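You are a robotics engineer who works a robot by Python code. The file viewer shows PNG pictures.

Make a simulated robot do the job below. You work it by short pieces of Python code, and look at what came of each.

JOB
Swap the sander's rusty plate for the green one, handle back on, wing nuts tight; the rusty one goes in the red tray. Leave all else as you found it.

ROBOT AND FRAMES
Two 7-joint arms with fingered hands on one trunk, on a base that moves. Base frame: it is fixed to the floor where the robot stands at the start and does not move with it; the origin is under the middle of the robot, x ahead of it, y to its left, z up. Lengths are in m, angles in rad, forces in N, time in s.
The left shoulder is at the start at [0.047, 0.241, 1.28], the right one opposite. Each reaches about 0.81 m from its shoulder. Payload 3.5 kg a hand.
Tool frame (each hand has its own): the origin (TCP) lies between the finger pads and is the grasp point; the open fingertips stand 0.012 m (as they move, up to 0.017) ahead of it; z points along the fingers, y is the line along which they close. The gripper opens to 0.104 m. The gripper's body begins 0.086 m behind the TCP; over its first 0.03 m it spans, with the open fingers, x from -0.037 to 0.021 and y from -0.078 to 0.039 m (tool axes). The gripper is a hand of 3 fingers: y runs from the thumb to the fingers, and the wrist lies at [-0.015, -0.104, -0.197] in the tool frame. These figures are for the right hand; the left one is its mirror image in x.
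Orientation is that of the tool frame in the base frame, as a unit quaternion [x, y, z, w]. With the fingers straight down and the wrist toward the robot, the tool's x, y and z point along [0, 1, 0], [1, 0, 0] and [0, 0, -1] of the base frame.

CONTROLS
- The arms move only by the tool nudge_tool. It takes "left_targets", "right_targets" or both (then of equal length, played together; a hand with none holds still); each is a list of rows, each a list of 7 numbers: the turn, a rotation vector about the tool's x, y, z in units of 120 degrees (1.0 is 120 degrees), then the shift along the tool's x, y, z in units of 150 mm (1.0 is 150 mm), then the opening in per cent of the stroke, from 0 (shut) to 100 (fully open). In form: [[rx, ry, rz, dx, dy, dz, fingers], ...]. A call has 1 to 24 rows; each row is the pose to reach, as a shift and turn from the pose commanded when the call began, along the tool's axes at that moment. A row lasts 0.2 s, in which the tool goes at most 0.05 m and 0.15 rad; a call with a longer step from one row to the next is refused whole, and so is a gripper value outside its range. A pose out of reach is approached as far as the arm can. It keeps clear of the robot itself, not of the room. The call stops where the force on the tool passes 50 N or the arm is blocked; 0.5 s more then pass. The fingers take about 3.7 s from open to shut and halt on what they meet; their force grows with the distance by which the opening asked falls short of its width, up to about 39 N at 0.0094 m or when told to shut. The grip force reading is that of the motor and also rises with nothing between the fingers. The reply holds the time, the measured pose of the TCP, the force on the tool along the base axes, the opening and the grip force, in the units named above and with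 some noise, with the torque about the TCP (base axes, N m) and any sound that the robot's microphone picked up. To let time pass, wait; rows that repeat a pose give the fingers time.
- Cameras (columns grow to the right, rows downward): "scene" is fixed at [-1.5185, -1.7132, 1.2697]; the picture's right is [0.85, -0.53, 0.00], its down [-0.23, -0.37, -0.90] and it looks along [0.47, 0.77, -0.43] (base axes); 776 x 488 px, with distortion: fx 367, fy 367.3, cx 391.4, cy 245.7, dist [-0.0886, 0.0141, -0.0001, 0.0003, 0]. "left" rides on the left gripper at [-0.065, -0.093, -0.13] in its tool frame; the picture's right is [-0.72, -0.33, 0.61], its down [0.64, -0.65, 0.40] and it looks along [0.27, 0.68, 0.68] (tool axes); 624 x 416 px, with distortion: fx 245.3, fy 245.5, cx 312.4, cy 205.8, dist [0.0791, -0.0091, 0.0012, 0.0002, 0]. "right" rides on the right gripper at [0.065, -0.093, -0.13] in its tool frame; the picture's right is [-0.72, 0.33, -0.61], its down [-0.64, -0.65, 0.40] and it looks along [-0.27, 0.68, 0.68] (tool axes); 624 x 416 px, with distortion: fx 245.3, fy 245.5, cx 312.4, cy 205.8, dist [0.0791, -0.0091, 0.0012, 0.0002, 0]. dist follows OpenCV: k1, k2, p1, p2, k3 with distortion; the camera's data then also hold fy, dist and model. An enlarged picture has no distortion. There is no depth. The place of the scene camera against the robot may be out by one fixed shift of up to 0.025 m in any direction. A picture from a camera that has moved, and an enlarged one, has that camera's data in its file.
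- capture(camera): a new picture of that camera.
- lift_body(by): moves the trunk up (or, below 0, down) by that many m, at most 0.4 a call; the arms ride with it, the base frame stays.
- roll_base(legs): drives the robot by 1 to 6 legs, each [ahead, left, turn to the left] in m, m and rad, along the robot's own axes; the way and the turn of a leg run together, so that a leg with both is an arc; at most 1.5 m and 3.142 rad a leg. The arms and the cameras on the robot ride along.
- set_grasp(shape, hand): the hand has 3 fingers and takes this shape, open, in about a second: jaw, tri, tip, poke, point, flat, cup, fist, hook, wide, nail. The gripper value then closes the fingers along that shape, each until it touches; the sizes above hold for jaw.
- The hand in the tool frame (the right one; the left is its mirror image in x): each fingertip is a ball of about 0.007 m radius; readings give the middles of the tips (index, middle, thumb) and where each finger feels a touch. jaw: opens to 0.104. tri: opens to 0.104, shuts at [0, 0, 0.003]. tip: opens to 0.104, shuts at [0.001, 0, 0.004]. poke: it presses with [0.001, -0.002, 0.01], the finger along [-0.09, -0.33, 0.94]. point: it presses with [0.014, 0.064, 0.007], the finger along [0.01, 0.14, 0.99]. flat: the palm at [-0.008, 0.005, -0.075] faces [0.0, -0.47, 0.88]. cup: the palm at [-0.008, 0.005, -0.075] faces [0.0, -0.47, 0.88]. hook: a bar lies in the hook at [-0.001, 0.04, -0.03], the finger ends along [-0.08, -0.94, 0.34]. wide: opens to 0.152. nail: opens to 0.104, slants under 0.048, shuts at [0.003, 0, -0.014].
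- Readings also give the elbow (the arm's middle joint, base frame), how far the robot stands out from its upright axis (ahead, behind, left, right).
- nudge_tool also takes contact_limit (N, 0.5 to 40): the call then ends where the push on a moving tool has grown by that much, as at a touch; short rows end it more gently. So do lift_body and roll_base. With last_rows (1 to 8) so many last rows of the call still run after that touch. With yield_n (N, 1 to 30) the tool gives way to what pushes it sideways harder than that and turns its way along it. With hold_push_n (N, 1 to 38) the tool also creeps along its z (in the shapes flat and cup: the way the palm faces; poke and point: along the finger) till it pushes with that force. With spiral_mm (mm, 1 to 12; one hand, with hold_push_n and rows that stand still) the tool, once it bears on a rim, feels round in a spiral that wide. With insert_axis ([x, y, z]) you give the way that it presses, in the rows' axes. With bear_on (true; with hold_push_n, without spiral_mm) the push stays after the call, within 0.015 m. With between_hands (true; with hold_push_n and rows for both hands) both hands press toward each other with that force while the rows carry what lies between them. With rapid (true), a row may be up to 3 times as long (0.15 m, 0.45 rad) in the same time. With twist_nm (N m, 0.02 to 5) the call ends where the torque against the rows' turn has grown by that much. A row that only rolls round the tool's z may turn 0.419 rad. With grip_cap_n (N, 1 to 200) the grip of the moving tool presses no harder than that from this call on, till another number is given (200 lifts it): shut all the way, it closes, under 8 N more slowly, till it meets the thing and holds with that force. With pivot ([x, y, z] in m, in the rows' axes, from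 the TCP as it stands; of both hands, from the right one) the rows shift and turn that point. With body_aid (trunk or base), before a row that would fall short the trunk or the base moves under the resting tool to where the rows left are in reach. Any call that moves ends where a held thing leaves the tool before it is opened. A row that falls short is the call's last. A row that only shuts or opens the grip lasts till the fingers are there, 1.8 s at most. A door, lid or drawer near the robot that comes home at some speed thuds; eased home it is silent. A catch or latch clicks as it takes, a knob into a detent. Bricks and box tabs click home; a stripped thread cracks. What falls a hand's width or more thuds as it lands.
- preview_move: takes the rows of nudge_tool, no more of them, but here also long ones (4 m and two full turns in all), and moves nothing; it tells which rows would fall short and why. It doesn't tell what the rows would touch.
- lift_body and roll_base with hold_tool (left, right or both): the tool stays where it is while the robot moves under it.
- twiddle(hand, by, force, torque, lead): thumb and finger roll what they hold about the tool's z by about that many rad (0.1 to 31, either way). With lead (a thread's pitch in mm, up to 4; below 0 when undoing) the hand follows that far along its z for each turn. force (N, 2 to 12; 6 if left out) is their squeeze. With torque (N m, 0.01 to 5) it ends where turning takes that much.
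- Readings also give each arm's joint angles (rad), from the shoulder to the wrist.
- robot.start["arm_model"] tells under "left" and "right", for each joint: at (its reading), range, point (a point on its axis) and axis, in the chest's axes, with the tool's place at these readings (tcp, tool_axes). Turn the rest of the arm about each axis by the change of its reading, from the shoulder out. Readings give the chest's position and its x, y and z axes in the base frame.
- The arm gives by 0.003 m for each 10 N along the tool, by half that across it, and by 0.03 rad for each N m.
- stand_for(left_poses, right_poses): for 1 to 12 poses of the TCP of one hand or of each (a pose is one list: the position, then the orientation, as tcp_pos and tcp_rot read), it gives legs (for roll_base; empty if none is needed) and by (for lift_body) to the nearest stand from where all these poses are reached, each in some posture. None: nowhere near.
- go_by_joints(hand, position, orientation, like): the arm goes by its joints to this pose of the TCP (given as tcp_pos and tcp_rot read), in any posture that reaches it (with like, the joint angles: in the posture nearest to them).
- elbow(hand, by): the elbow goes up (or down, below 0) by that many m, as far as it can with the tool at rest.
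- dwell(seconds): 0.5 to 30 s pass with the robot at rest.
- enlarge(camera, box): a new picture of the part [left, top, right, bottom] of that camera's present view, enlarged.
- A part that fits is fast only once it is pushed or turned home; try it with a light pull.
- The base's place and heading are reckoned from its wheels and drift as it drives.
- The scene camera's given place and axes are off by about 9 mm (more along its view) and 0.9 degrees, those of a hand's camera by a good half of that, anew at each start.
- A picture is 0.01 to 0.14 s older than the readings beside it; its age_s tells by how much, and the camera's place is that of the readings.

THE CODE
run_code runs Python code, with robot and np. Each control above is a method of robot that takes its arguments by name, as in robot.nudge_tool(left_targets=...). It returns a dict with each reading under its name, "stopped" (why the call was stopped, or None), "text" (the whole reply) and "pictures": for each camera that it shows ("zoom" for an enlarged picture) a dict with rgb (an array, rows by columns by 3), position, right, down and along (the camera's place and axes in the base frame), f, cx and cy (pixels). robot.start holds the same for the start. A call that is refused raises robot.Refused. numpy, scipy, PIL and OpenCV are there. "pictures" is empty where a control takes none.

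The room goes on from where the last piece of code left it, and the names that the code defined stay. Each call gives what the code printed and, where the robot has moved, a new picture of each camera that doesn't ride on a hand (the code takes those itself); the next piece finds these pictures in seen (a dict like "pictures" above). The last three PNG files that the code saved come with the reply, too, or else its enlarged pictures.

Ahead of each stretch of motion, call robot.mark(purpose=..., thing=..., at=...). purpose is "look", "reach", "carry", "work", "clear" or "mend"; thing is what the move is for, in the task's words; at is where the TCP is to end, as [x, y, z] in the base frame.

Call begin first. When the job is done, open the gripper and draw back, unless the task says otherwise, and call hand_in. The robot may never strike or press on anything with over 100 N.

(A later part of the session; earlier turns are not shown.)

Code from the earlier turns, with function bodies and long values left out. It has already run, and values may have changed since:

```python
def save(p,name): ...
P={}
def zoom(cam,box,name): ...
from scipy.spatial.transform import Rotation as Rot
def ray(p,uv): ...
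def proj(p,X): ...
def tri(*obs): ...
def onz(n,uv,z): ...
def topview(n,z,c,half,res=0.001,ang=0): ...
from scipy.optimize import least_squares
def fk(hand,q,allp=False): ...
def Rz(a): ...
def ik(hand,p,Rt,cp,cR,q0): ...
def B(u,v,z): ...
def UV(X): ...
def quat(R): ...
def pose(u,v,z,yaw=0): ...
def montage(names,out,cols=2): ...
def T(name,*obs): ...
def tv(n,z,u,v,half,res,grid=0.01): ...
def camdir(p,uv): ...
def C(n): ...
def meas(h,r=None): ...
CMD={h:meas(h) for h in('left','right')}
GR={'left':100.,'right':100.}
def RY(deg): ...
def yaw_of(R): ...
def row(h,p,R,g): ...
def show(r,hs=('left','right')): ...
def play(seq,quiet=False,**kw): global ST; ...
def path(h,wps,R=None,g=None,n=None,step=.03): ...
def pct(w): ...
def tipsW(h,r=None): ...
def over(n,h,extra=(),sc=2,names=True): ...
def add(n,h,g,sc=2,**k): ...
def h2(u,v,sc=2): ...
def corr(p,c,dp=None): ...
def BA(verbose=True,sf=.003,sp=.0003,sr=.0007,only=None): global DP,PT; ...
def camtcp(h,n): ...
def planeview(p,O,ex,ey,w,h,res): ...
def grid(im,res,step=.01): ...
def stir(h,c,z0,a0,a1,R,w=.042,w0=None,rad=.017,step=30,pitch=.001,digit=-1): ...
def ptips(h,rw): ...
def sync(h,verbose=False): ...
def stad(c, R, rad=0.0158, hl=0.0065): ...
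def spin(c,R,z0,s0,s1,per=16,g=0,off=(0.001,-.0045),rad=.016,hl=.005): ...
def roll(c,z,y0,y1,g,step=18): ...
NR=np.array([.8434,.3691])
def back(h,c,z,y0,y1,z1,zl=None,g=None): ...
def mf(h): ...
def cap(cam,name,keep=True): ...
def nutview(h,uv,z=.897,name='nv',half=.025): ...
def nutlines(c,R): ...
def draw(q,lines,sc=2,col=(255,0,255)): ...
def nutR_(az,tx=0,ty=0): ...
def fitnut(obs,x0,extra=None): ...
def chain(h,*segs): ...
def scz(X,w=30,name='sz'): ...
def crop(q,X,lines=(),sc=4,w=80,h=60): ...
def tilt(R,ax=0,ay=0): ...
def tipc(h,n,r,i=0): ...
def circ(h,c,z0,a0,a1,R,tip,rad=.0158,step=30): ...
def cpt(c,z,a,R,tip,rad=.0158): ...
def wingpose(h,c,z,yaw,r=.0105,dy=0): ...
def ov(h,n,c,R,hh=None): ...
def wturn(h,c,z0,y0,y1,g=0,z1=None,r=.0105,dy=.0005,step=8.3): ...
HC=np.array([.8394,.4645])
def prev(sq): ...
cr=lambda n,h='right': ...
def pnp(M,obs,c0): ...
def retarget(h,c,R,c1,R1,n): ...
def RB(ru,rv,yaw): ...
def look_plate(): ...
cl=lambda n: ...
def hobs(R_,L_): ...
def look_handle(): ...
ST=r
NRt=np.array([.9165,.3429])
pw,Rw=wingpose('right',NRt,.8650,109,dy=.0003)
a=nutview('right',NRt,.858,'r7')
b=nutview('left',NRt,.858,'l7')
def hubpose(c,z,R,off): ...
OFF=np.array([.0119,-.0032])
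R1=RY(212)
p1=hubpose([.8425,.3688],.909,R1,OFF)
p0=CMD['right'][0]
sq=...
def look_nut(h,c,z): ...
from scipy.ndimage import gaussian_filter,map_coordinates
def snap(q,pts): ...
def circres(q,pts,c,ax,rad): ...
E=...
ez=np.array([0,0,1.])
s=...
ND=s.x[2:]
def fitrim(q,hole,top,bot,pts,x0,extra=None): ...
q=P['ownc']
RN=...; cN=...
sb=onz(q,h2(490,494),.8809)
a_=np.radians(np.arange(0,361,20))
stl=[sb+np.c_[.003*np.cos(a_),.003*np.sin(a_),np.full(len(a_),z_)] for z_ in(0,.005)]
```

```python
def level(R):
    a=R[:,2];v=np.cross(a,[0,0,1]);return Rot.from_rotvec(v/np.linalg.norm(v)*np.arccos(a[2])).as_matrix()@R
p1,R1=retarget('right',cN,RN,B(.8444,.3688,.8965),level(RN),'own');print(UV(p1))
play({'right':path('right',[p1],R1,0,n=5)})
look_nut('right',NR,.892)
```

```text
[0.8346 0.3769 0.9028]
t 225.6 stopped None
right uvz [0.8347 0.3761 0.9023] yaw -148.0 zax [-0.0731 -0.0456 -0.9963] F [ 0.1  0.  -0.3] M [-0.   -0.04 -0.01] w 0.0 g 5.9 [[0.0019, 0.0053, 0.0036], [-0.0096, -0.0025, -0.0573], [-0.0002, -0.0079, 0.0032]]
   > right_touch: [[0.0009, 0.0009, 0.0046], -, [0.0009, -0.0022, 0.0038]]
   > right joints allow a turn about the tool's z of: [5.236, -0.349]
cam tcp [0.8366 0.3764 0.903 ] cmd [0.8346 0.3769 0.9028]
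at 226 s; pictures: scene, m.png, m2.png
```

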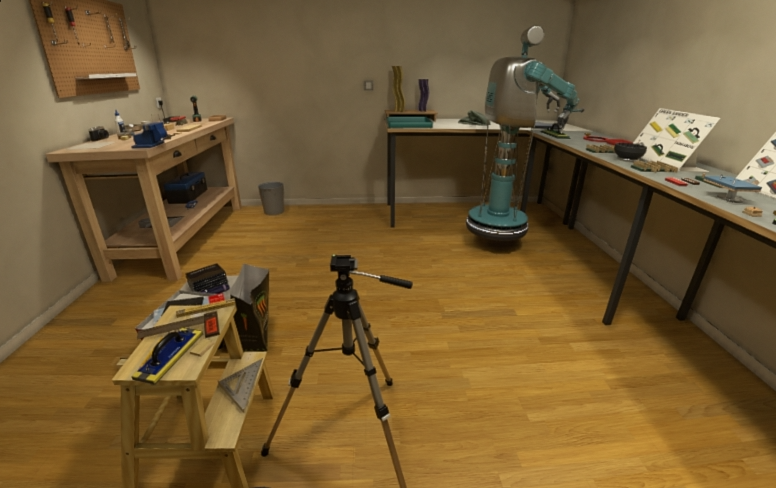

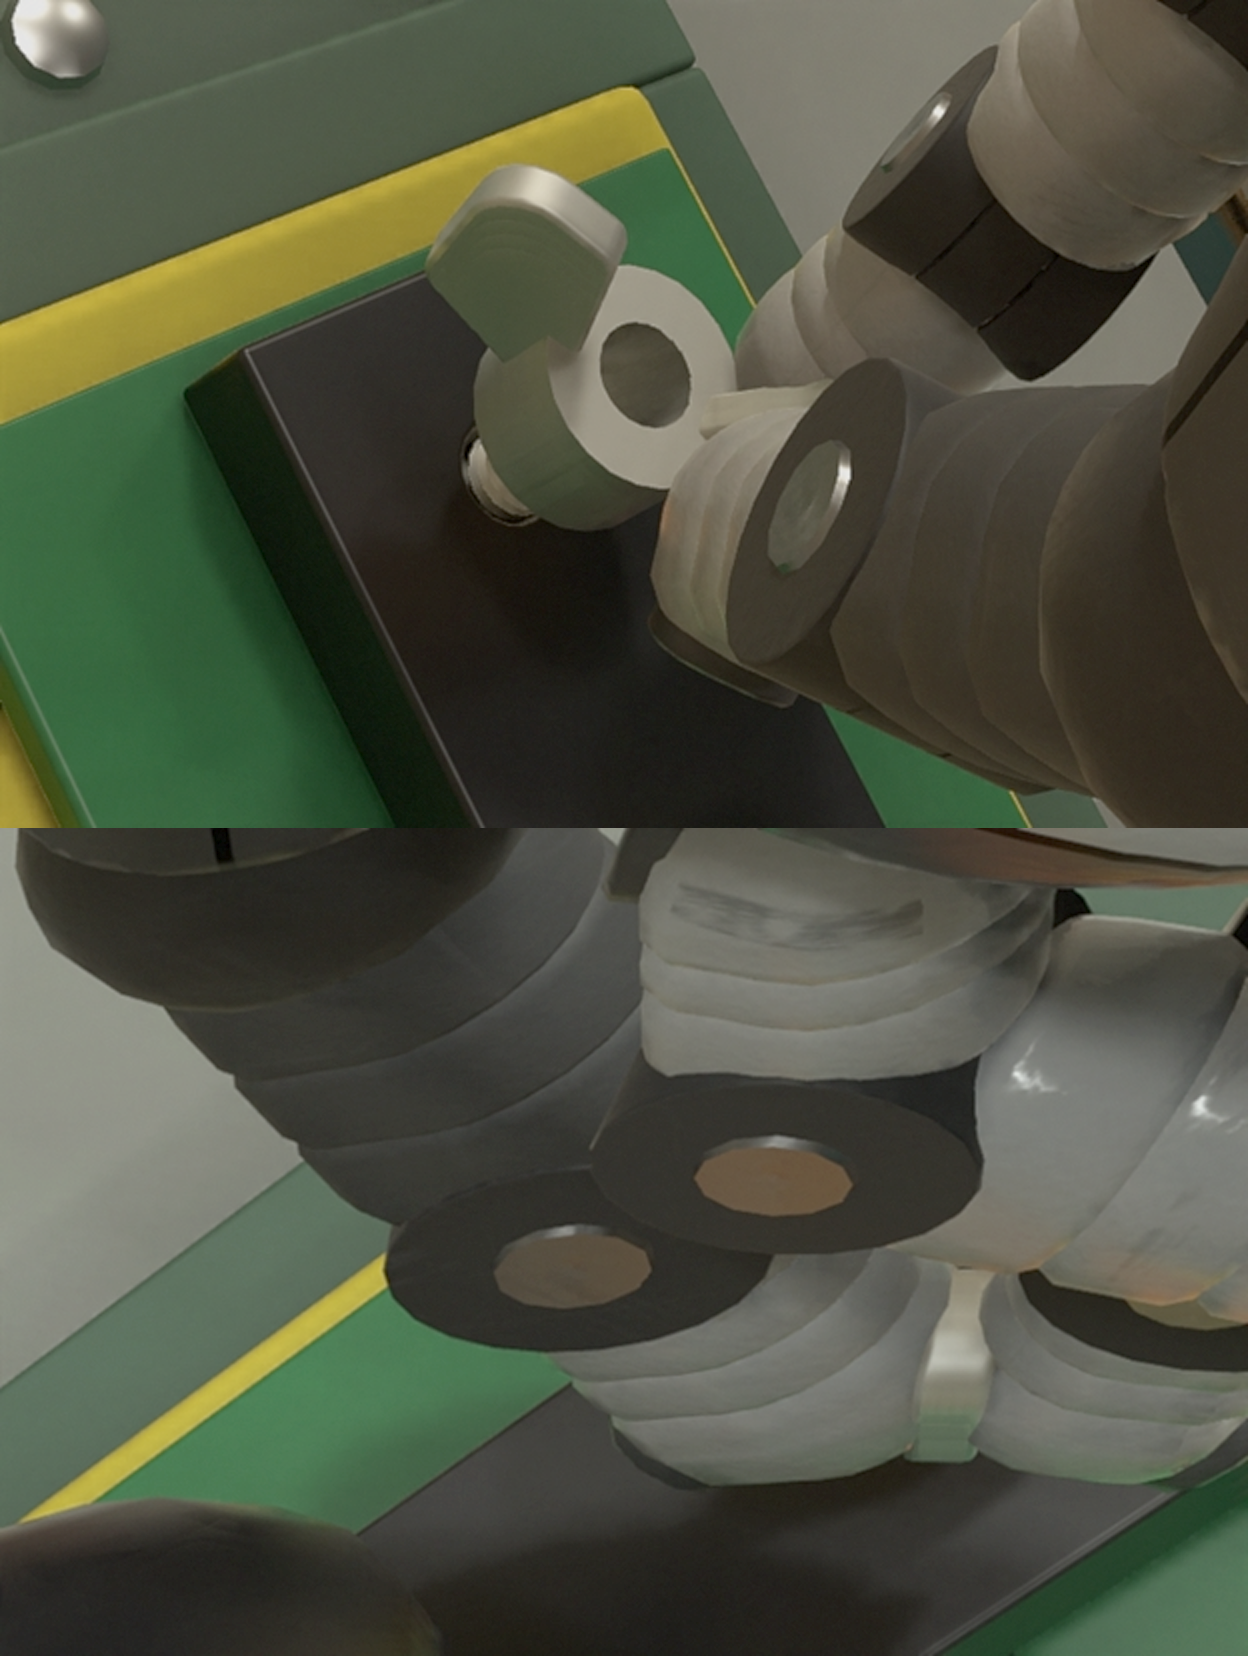

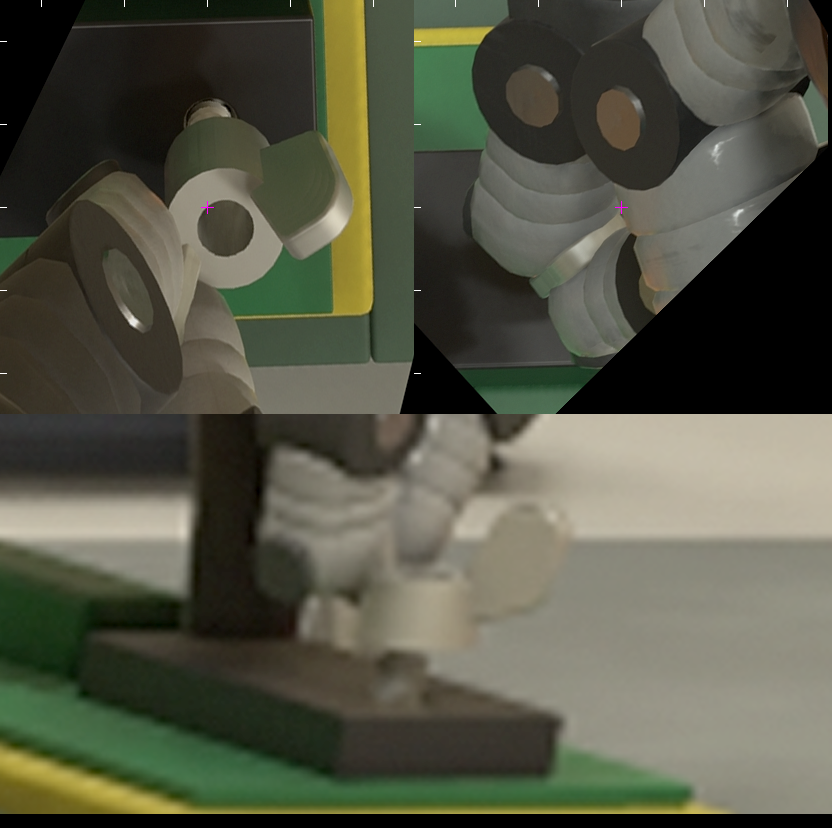

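```python
RIM0=([(633,400),(640,373),(665,355),(697,366),(717,392),(722,420),(712,448),(688,460),(660,451),(640,428)],[(660,297),(700,308),(735,335),(757,370),(767,405),(581,385),(583,420),(595,452),(618,484),(650,508),(688,521)],[(520,384),(508,410),(506,440),(512,475),(528,510),(552,537),(580,555),(615,562),(650,558)])
sh=lambda E,d:[[(a+d[0],b+d[1]) for a,b in e] for e in E]
q=P['ownc'];d=(-32,-32.5)
cN,RN=fitrim(q,*sh(RIM0,d),[((14.8,1.4,8.5),(427,272)),((6.86,1.4,8.5),(549,337)),((4.5,1.4,8.5),(575,352))],np.r_[B(*NR,.897),310,0,0])
E=snap(q,[(463,465),(470,437),(470,490),(490,515),(515,526),(535,521)])
for zf in (.8809,.8818):
    s=least_squares(lambda x:circres(q,E,np.r_[x,zf],ez,.0038)*1e4,B(*NR,0)[:2],x_scale=.001);print('foot hole',UV(np.r_[s.x,zf]),s.fun.round(1),'corner',UV(onz(q,h2(245,350),zf)))
print('rivet',UV(onz(q,h2(58,30),PT['rivR'][2])),'plate NR',UV(onz(q,h2(669,147),.8727)))
```

```text
top [0.8447 0.3673 0.8964] bottom [0.8447 0.3672 0.8884] az,tx,ty [310.5776  -0.1716  -0.203 ] axis [-0.      0.0046  1.    ] sd [0.0002 0.0001 0.0002 2.2512 0.2535 0.3356] cost 9.353205886013905
foot hole [0.8443 0.368  0.8809] [ 1.5 -1.8 -1.3  1.   0.7 -2. ] corner [0.8586 0.3547 0.8809]
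foot hole [0.845  0.368  0.8818] [ 1.4 -1.9 -1.2  1.1  0.7 -2.1] corner [0.8592 0.3549 0.8818]
rivet [0.8457 0.3248 0.8573] plate NR [0.8124 0.3506 0.8727]
at 226 s; pictures: none, as the robot has not moved
```

```python
p0,R0=CMD['right'];NT=R0.T@(cN-camtcp('right','own')[0]);print(NT)
play({'right':[(p0+B(-.0006,.0005,-dz),R0,0) for dz in (.0003,.001,.0017,.0024,.003,.0036)]},contact_limit=1.5)
look_nut('right',NR,.892)
```

```text
[ 0.012  -0.0025  0.0063]
t 227.3 stopped stopped in row 6 (right hand): the force on the tool changed by as much as was asked; the commanded pose now lies on the row's line, as far along as the tool got
right uvz [0.8334 0.3775 0.9006] yaw -148.0 zax [-0.0707 -0.0442 -0.9965] F [ 0.5 -0.9 -2.2] M [ 0.   -0.01 -0.01] w 0.0 g 6.4 [[0.0019, 0.0053, 0.0036], [-0.0096, -0.0025, -0.0573], [-0.0002, -0.0079, 0.0032]]
   > right_touch: [[0.0009, 0.0008, 0.0042], -, [0.0002, -0.0018, 0.0049]]
   > right joints allow a turn about the tool's z of: [4.014, -0.349]
   > stopped in row 6 (right hand): the force on the tool changed by as much as was asked; the commanded pose now lies on the row's line, as far along as the tool got
cam tcp [0.836  0.3782 0.8995] cmd [0.8334 0.3775 0.9006]
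at 227 s; pictures: scene, m.png, m2.png
```

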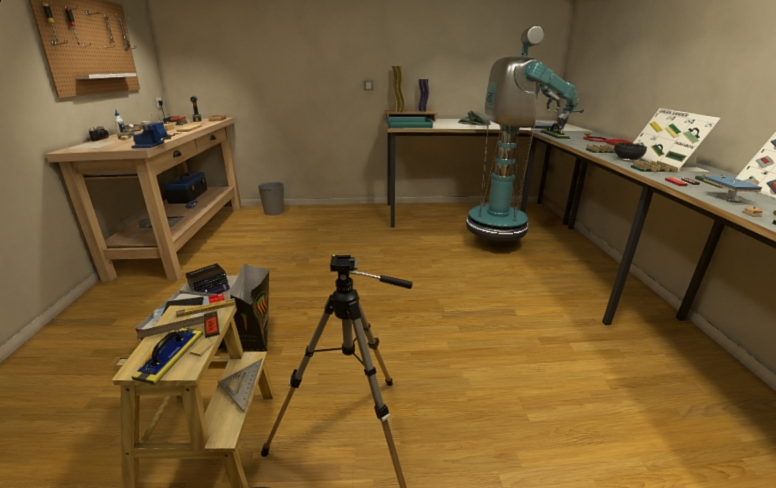

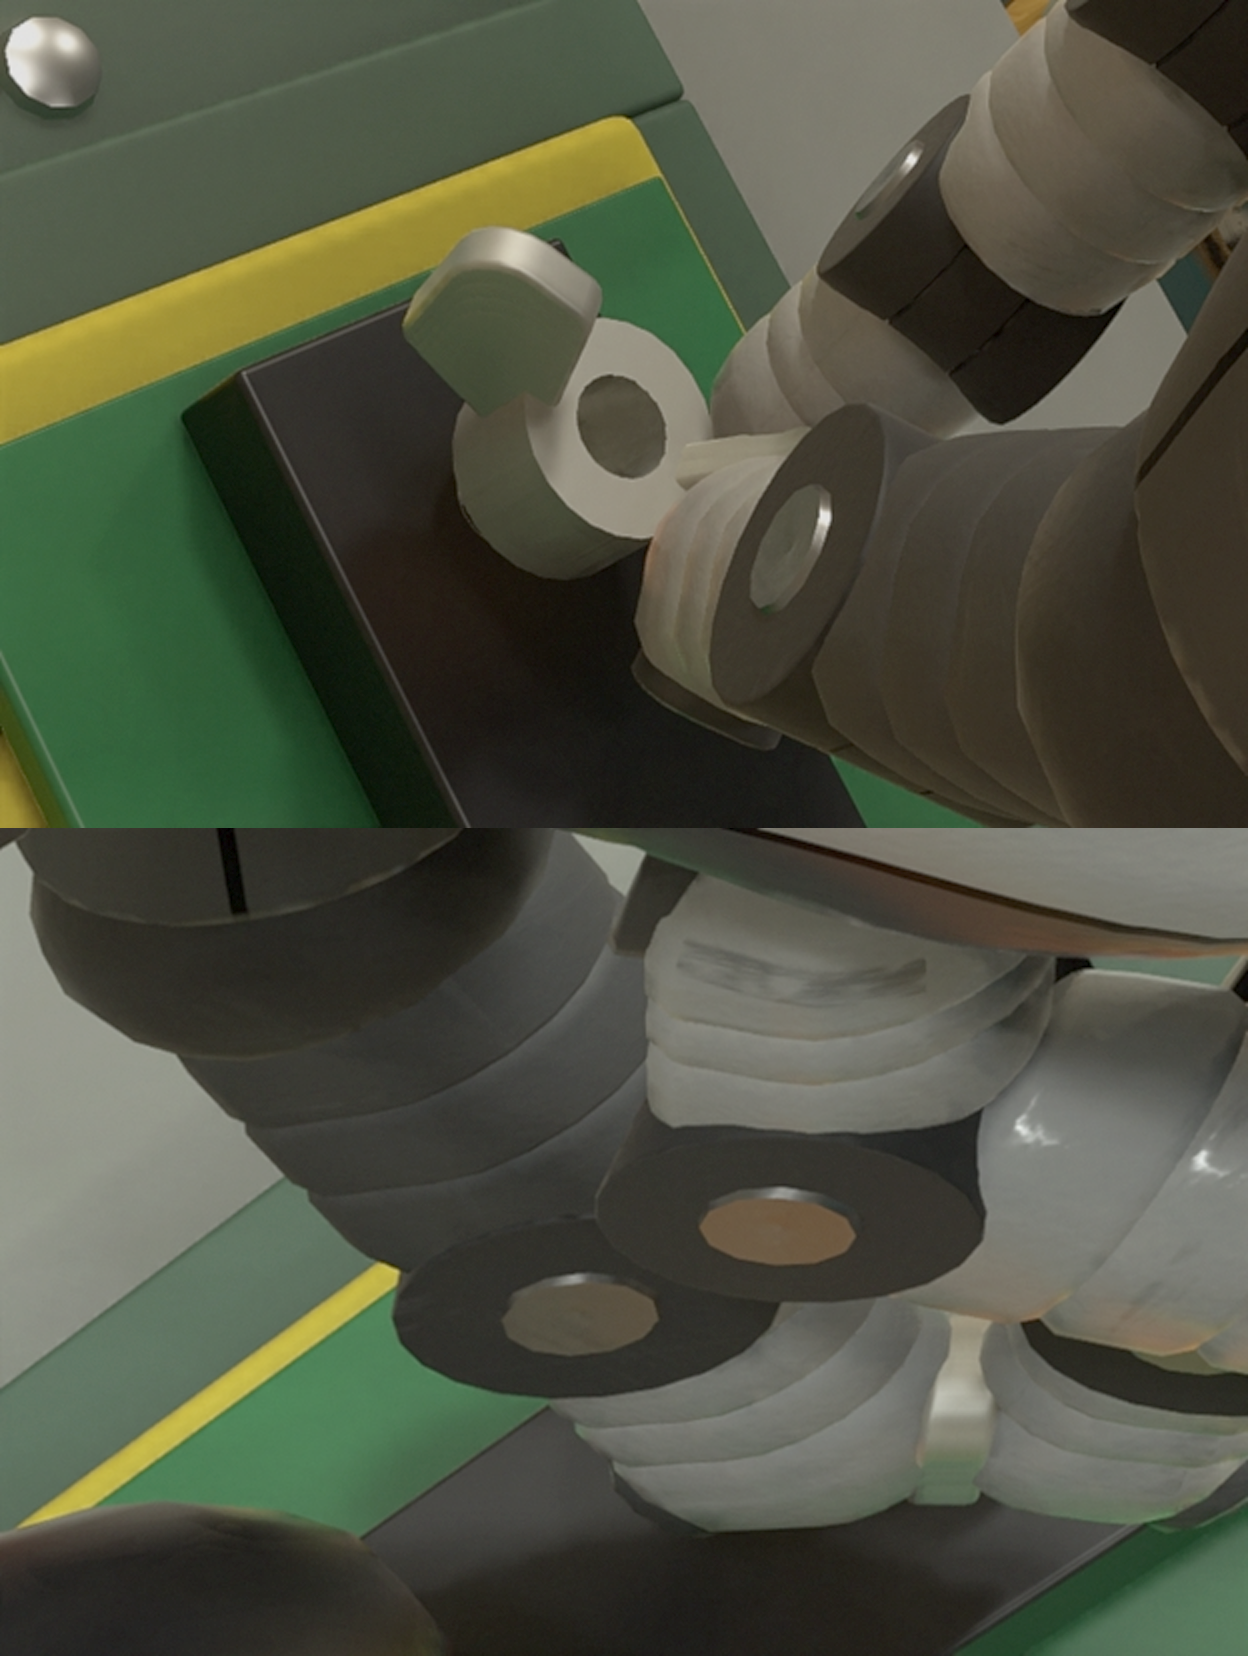

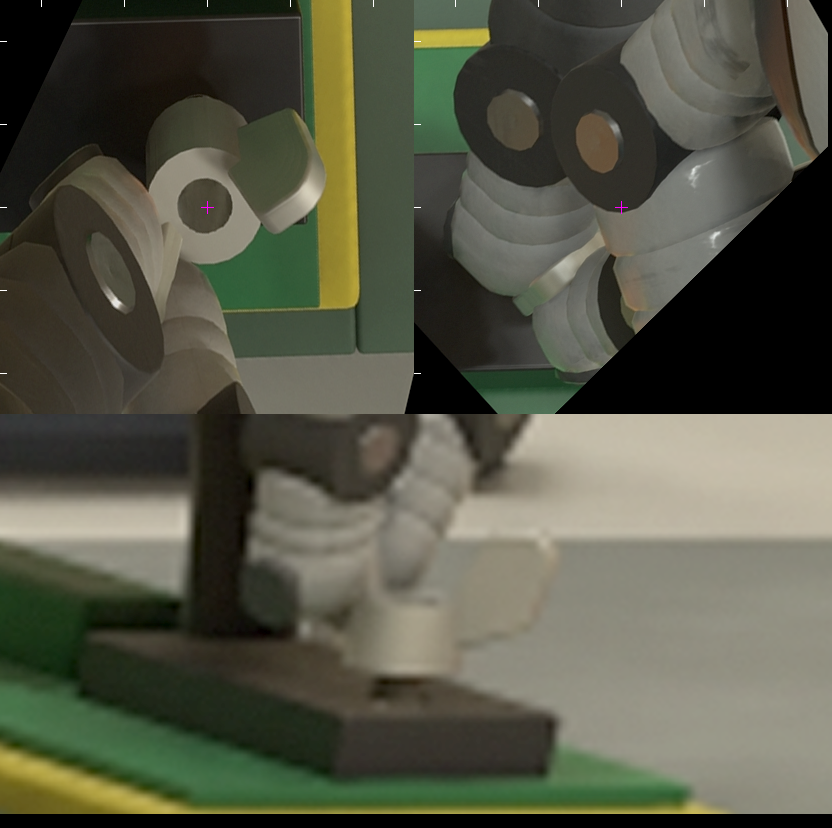

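```python
CMD['right']=sync('right',True);p0,R0=CMD['right'];ax=p0+R0@NT;print('axis',UV(ax))
def about(h,ax,deg,dz,g=0,n=None,ax1=None):
    p0,R0=CMD[h];n=n or int(np.ceil(abs(deg)/8.4));out=[];ax1=ax if ax1 is None else ax1
    for i in range(1,n+1):
        D=Rz(np.radians(deg)*i/n);out.append((ax+(ax1-ax)*[1,1,0]*i/n+D@(p0-ax)+[0,0,dz*min(1,i/3)+.001*deg/360*i/n],D@R0,g))
    return out
sq=about('right',ax,-195,-.0005,ax1=B(.8425,.3688,0));prev({'right':sq})
robot.mark(purpose='work',thing='right wing nut',at=sq[-1][0].tolist())
play({'right':sq},twist_nm=.25)
a=nutview('right',NR,.8925,'r7');b=nutview('left',NR,.8925,'l7');ims=[a,b]
if not ST['stopped']:
    p0,R0=CMD['right'];play({'right':[(p0+[0,0,.002],R0,0)]*3});ims.append(nutview('left',NR,.8925,'l8'))
montage(ims,'m.png',1)
```

```text
sync right [1.0003 1.     1.    ] [0.8344 0.3767 0.9014] [0.8334 0.3775 0.9006] [0.8334 0.3775 0.9006] -148.08251943883127 [-0.073  -0.0436 -0.9964]
axis [0.8425 0.3675 0.8949]
['right hand would fall short: row 23, 24 (row 23: joint 7 at its end (1 is at the shoulder); short by 0.001 m and 2.548 rad; another posture of the arm reaches the last pose; with body_aid the robot looks for a place from which the rows are in reach)']
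t 232.5 stopped None
right uvz [0.8489 0.3596 0.9008] yaw 16.7 zax [ 0.0768  0.0255 -0.9967] F [ 1.8 -0.8  0.6] M [-0.02 -0.05 -0.01] w 0.0 g 5.8 [[0.0024, 0.0047, 0.0045], [-0.0096, -0.0025, -0.0573], [-0.0003, -0.0064, 0.0022]]
   > right_touch: [[0.0015, 0.0005, 0.0039], -, [0.0019, -0.0029, 0.0037]]
   > right joints allow a turn about the tool's z of: [1.047, -4.189]
t 233.3 stopped None
right uvz [0.8487 0.3596 0.901 ] yaw 16.9 zax [ 0.079   0.0204 -0.9967] F [ 3.2 -1.9 -1.3] M [ 0.   -0.04  0.05] w 0.0 g 5.7 [[0.0028, 0.0056, 0.0047], [-0.0096, -0.0025, -0.0573], [-0.0003, -0.0064, 0.0022]]
   > left_mean force: [0.65, 0.26, -0.06]
   > right_mean force: [1.36, -2.47, -1.66]
   > right_touch: [[0.0007, 0.0007, 0.0038], -, [0.0028, -0.0023, 0.0042]]
   > right joints allow a turn about the tool's z of: [1.047, -4.189]
at 233 s; pictures: scene, m.png
```

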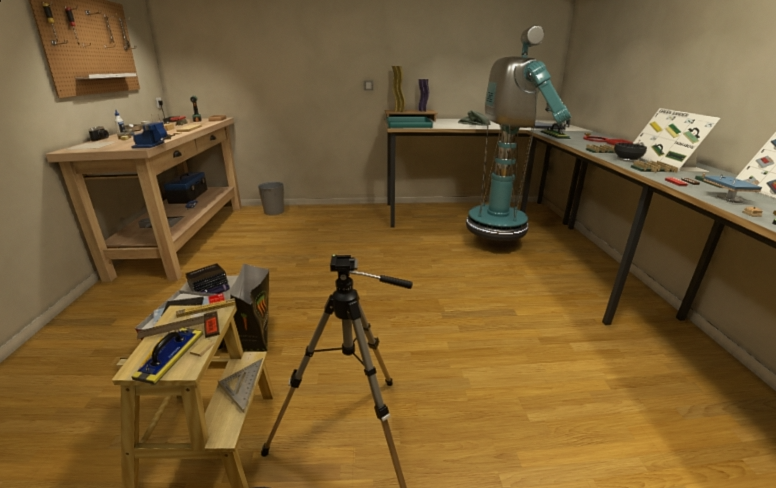

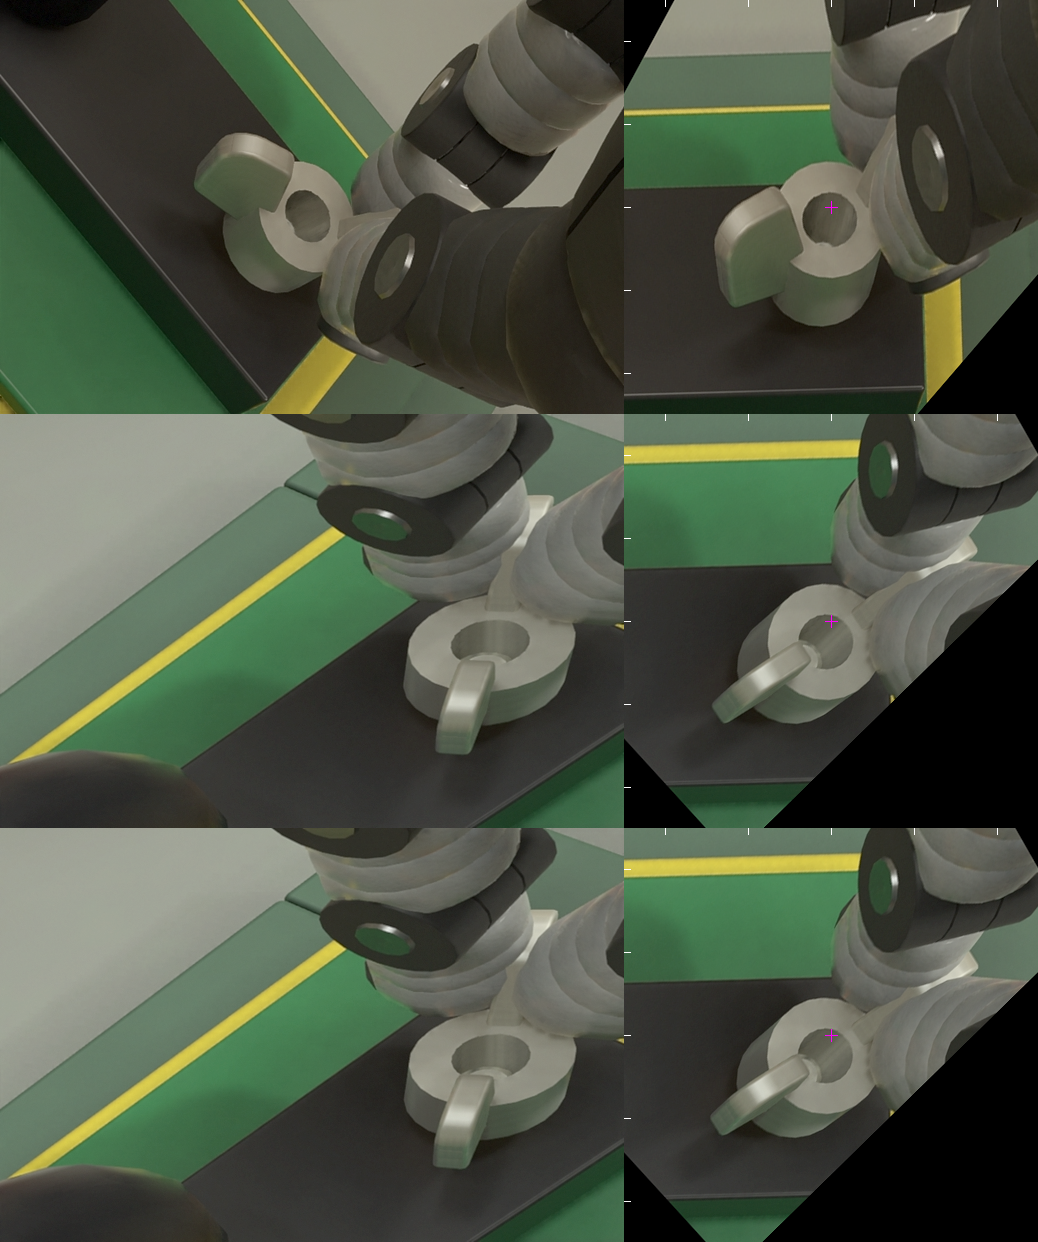

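```python
p0,R0=CMD['right'];g=pct(.012);RR=RY(12);TPR=np.array([.0012,.002]);NR=np.array([.8425,.3686])
play({'right':chain('right',[(p0,R0,g),(p0+[0,0,.003],R0,g)],lambda:path('right',[p0+[0,0,.017],cpt(NR,.926,-10,RR,TPR)],RR,g,n=4))},quiet=True)
r=robot.set_grasp(shape='poke',hand='right');ST=r;GR['right']=100.
a=nutview('left',NR,.8933,'l7')
play({'right':chain('right',lambda:path('right',[cpt(NR,.915,6,RR,TPR),cpt(NR,.9012,4,RR,TPR)],RR,n=5),circ('right',NR,.9012,4,-536,RR,TPR))})
b=nutview('right',NR,.8918,'r7')
if not ST['stopped']: play({'right':circ('right',NR,.8997,-536,-1076,RR,TPR)})
montage([a,b,nutview('right',NR,.8903,'r7'),nutview('left',NR,.8903,'l7')],'m.png',1)
```

```text
t 242.6 stopped None
right uvz [0.8247 0.3641 0.8995] yaw 12.0 zax [-0.0008 -0.0018 -1.    ] F [-1.3 -0.6 -0.5] M [-0.01 -0.03  0.  ] w 0.0001 g 0.0 [[0.002, -0.001, 0.0034], [-0.0086, -0.004, -0.0469], [0.0059, -0.0035, -0.0411]]
   > right joints allow a turn about the tool's z of: [0.698, -4.189]
t 246.7 stopped None
right uvz [0.8577 0.3698 0.8963] yaw 12.0 zax [ 0.0016  0.0037 -1.    ] F [ 0.8  1.2 -1.4] M [ 0.02 -0.01  0.02] w 0.0001 g 0.1 [[0.0022, 0.004, 0.0041], [-0.0086, -0.004, -0.0469], [0.0059, -0.0035, -0.0411]]
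   > right_touch: [[-0.0029, 0.0013, 0.0043], -, -]
   > right joints allow a turn about the tool's z of: [0.873, -3.84]
at 247 s; pictures: scene, m.png
```

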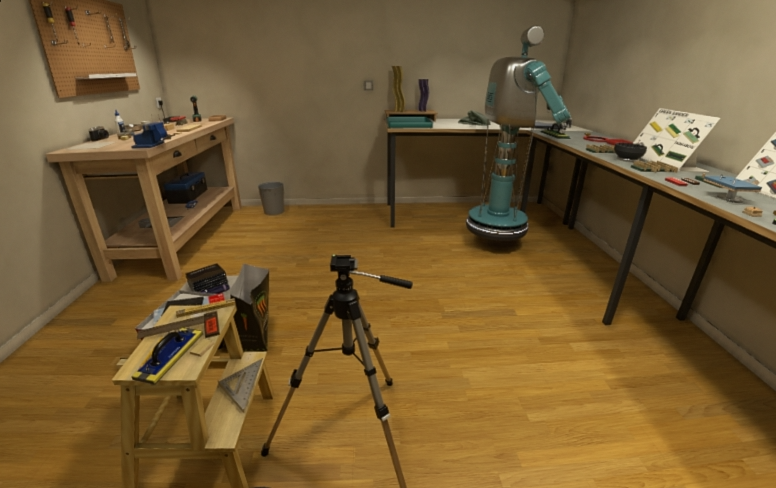

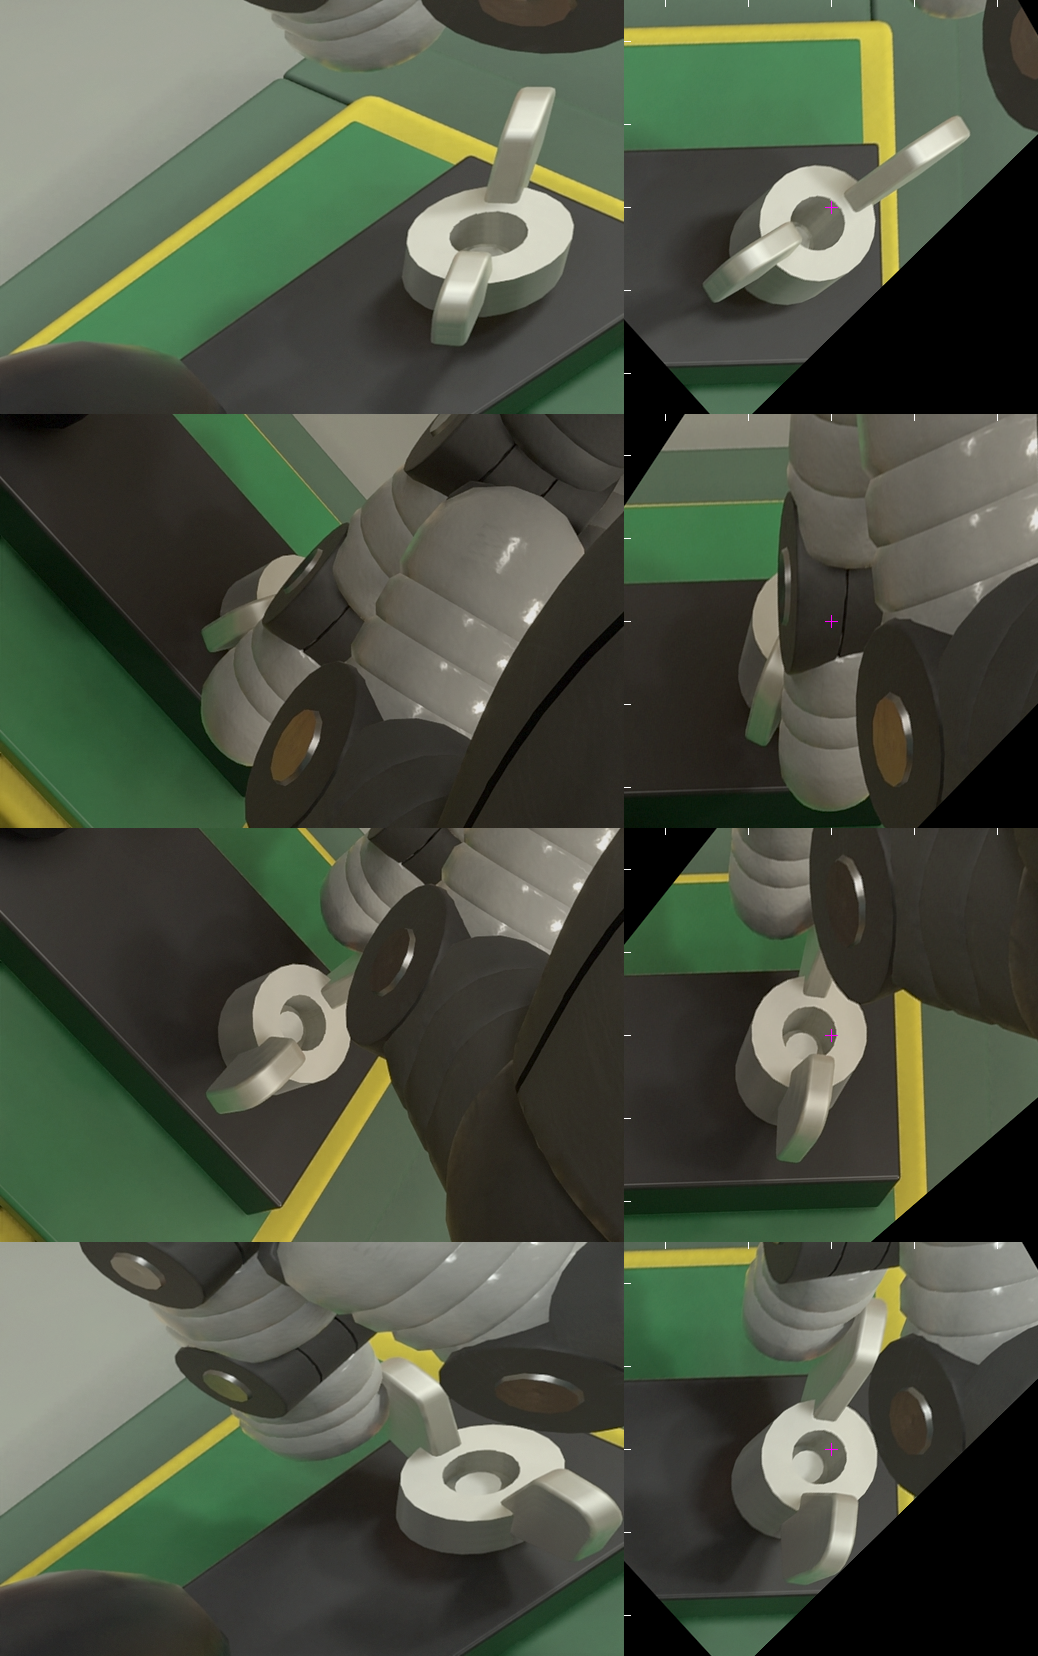

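```python
NR=np.array([.8422,.3692])
play({'right':circ('right',NR,.8982,-1076,-1556,RR,TPR,rad=.015,step=20)},contact_limit=9)
montage([nutview('right',NR,.8894,'r7'),nutview('left',NR,.8894,'l7'),crop(scz(B(*NR,.888)),B(*NR,.888),w=120,h=50)],'m.png',1)
```

```text
t 250.9 stopped stopped in row 18 (right hand): the force on the tool changed by as much as was asked; the commanded pose now lies on the row's line, as far along as the tool got
right uvz [0.8469 0.3835 0.8991] yaw 12.6 zax [-0.0023  0.0097 -1.    ] F [-4.4  1.7  0.9] M [-0.01  0.    0.03] w 0.0001 g 0.0 [[0.0018, 0.0005, 0.0026], [-0.0086, -0.004, -0.0469], [0.0059, -0.0035, -0.0411]]
   > right_touch: [[-0.0036, 0.0045, 0.002], -, -]
   > right joints allow a turn about the tool's z of: [0.873, -4.014]
   > stopped in row 18 (right hand): the force on the tool changed by as much as was asked; the commanded pose now lies on the row's line, as far along as the tool got
at 251 s; pictures: scene, m.png
```

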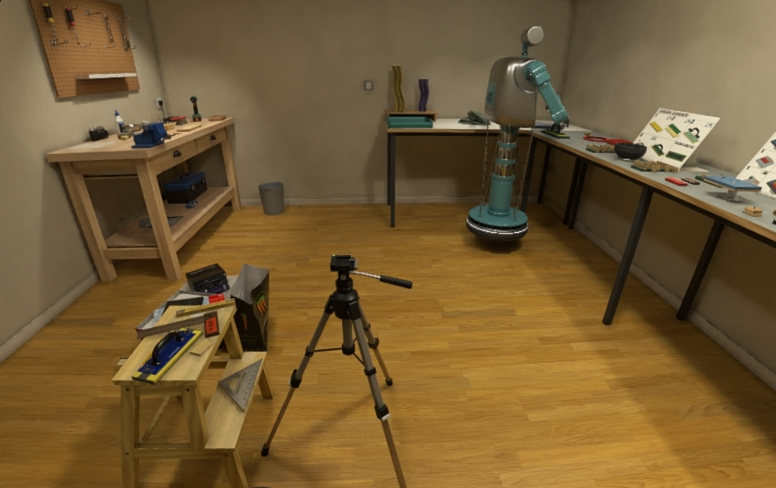

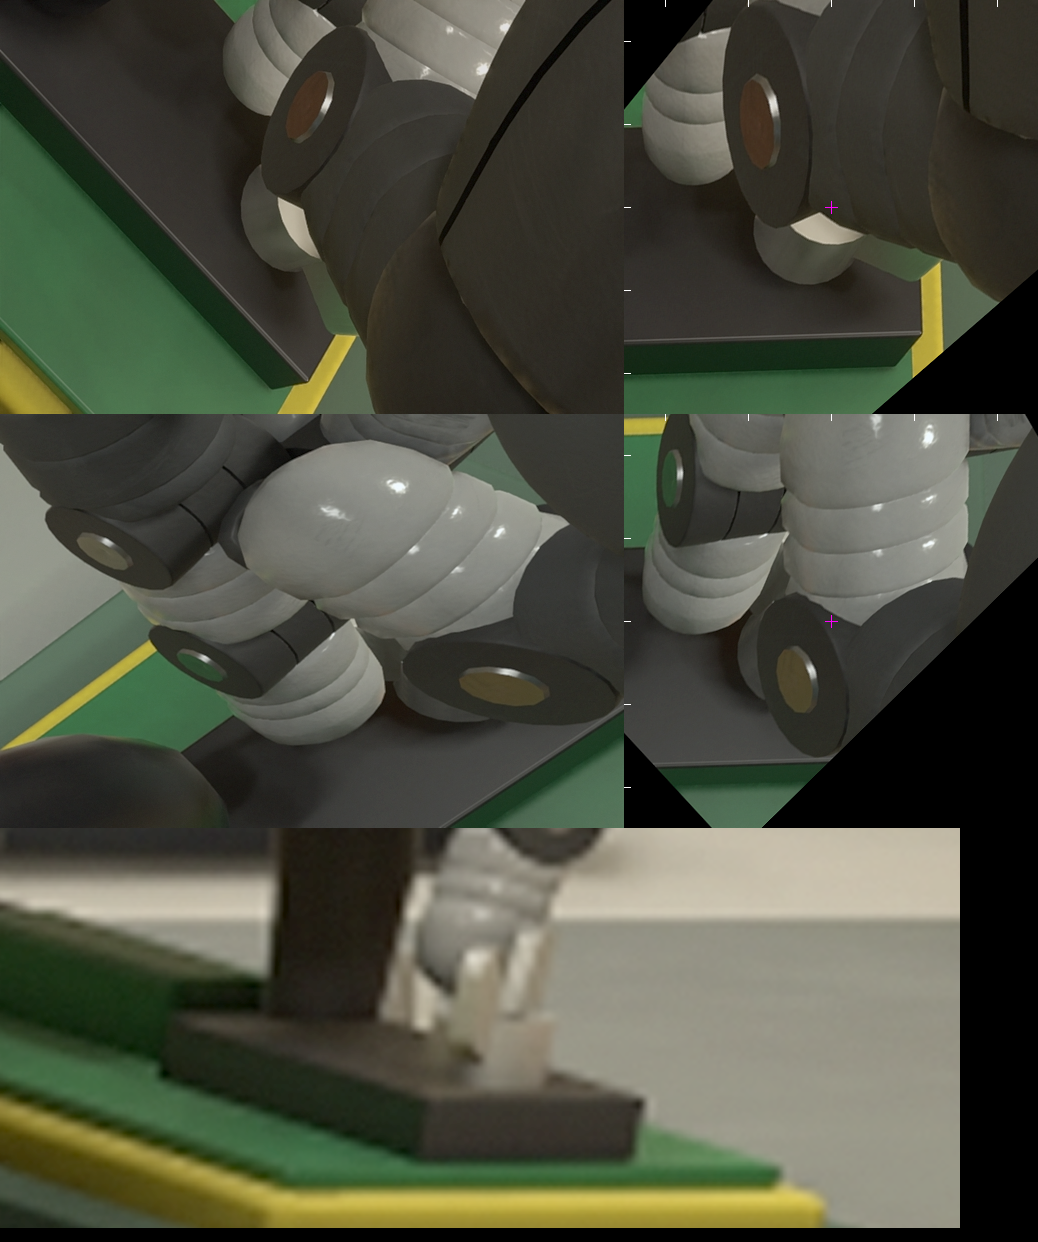

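```python
CMD['right']=sync('right',True);p0,R0=CMD['right']
play({'right':[(p0+B(-.003,.001,.002),RR,100),(p0+B(-.003,.0,.012),RR,100),(p0+B(-.003,-.004,.023),RY(15),100),(B(.843,.372,.929),RY(20),100)]},quiet=True)
r=robot.set_grasp(shape='tip',hand='right');ST=r;g=pct(.016)
play({'right':path('right',[B(*NR,.929),B(*NR,.921)],RY(102),g,n=17)})
montage([nutview('right',NR,.8894,'r7'),nutview('left',NR,.8894,'l7')],'m.png',1);save(scz(B(*HC,.895),36),'sz.png');print(UV(camtcp('right','r7')[0]))
```

```text
sync right [1.0002 0.9999 0.9998] [0.8474 0.3816 0.898 ] [0.8469 0.3835 0.8991] [0.8469 0.3835 0.8991] 12.441126933143238 [-0.0028  0.0075 -1.    ]
t 257.0 stopped None
right uvz [0.8428 0.3692 0.9218] yaw 102.2 zax [ 0.0004  0.0045 -1.    ] F [ 1.   0.2 -0.3] M [-0.01 -0.02  0.01] w 0.0141 g 0.0 [[0.0003, 0.0151, 0.0044], [-0.0086, -0.004, -0.0469], [0.0001, -0.0166, 0.003]]
   > right joints allow a turn about the tool's z of: [2.269, -2.443]
[0.8445 0.3702 0.9201]
at 257 s; pictures: scene, m.png, sz.png
```

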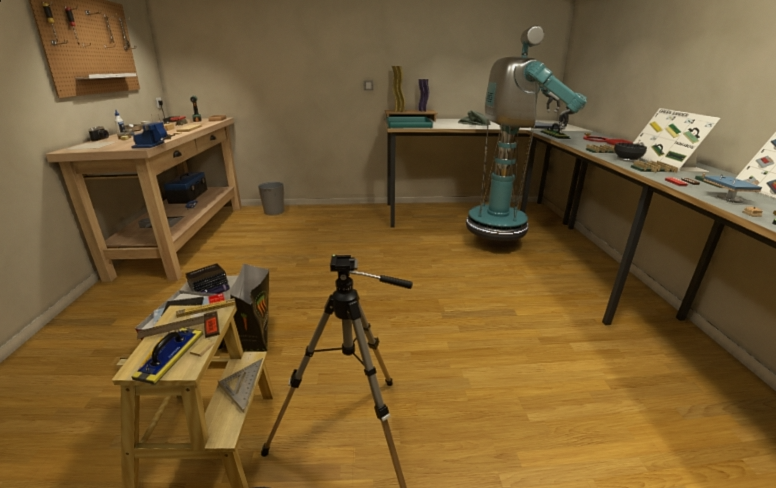

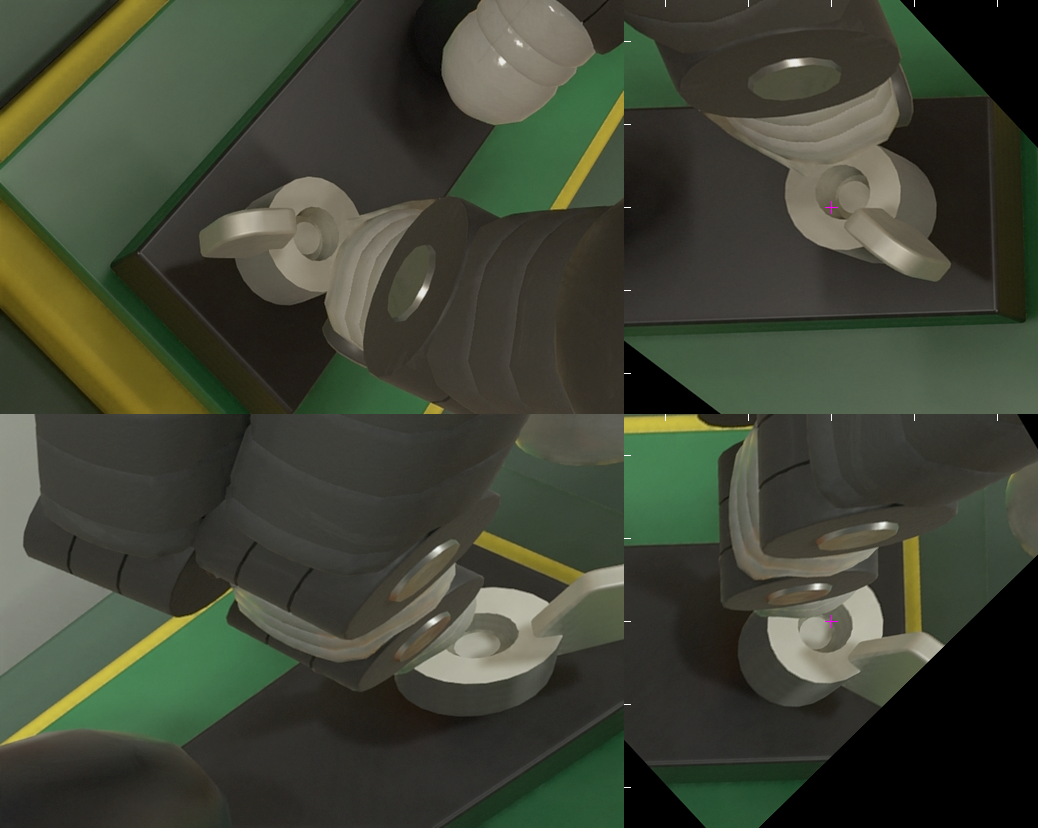

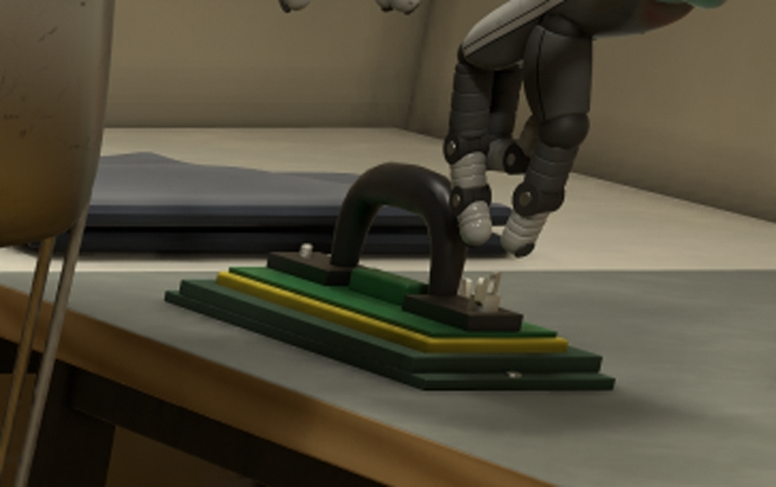

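```python
show(ST)
look_nut('right',(.843,.368),.895)
```

```text
t 257.0 stopped None
left uvz [0.832  0.5574 1.0154] yaw 1.6 zax [ 0.0037  0.0025 -1.    ] F [ 1.   0.2 -0.4] M [-0.02 -0.04 -0.03] w 0.0384 g 0.0 [[-0.0062, 0.0263, 0.0039], [0.0111, 0.0264, 0.0037], [0.0002, -0.0281, 0.0029]]
right uvz [0.8428 0.3692 0.9218] yaw 102.2 zax [ 0.0004  0.0045 -1.    ] F [ 1.   0.2 -0.3] M [-0.01 -0.02  0.01] w 0.0141 g 0.0 [[0.0003, 0.0151, 0.0044], [-0.0086, -0.004, -0.0469], [0.0001, -0.0166, 0.003]]
   > right joints allow a turn about the tool's z of: [2.269, -2.443]
cam tcp [0.8445 0.3702 0.9201] cmd [0.8422 0.3692 0.921 ]
at 257 s; pictures: m.png, m2.png
```

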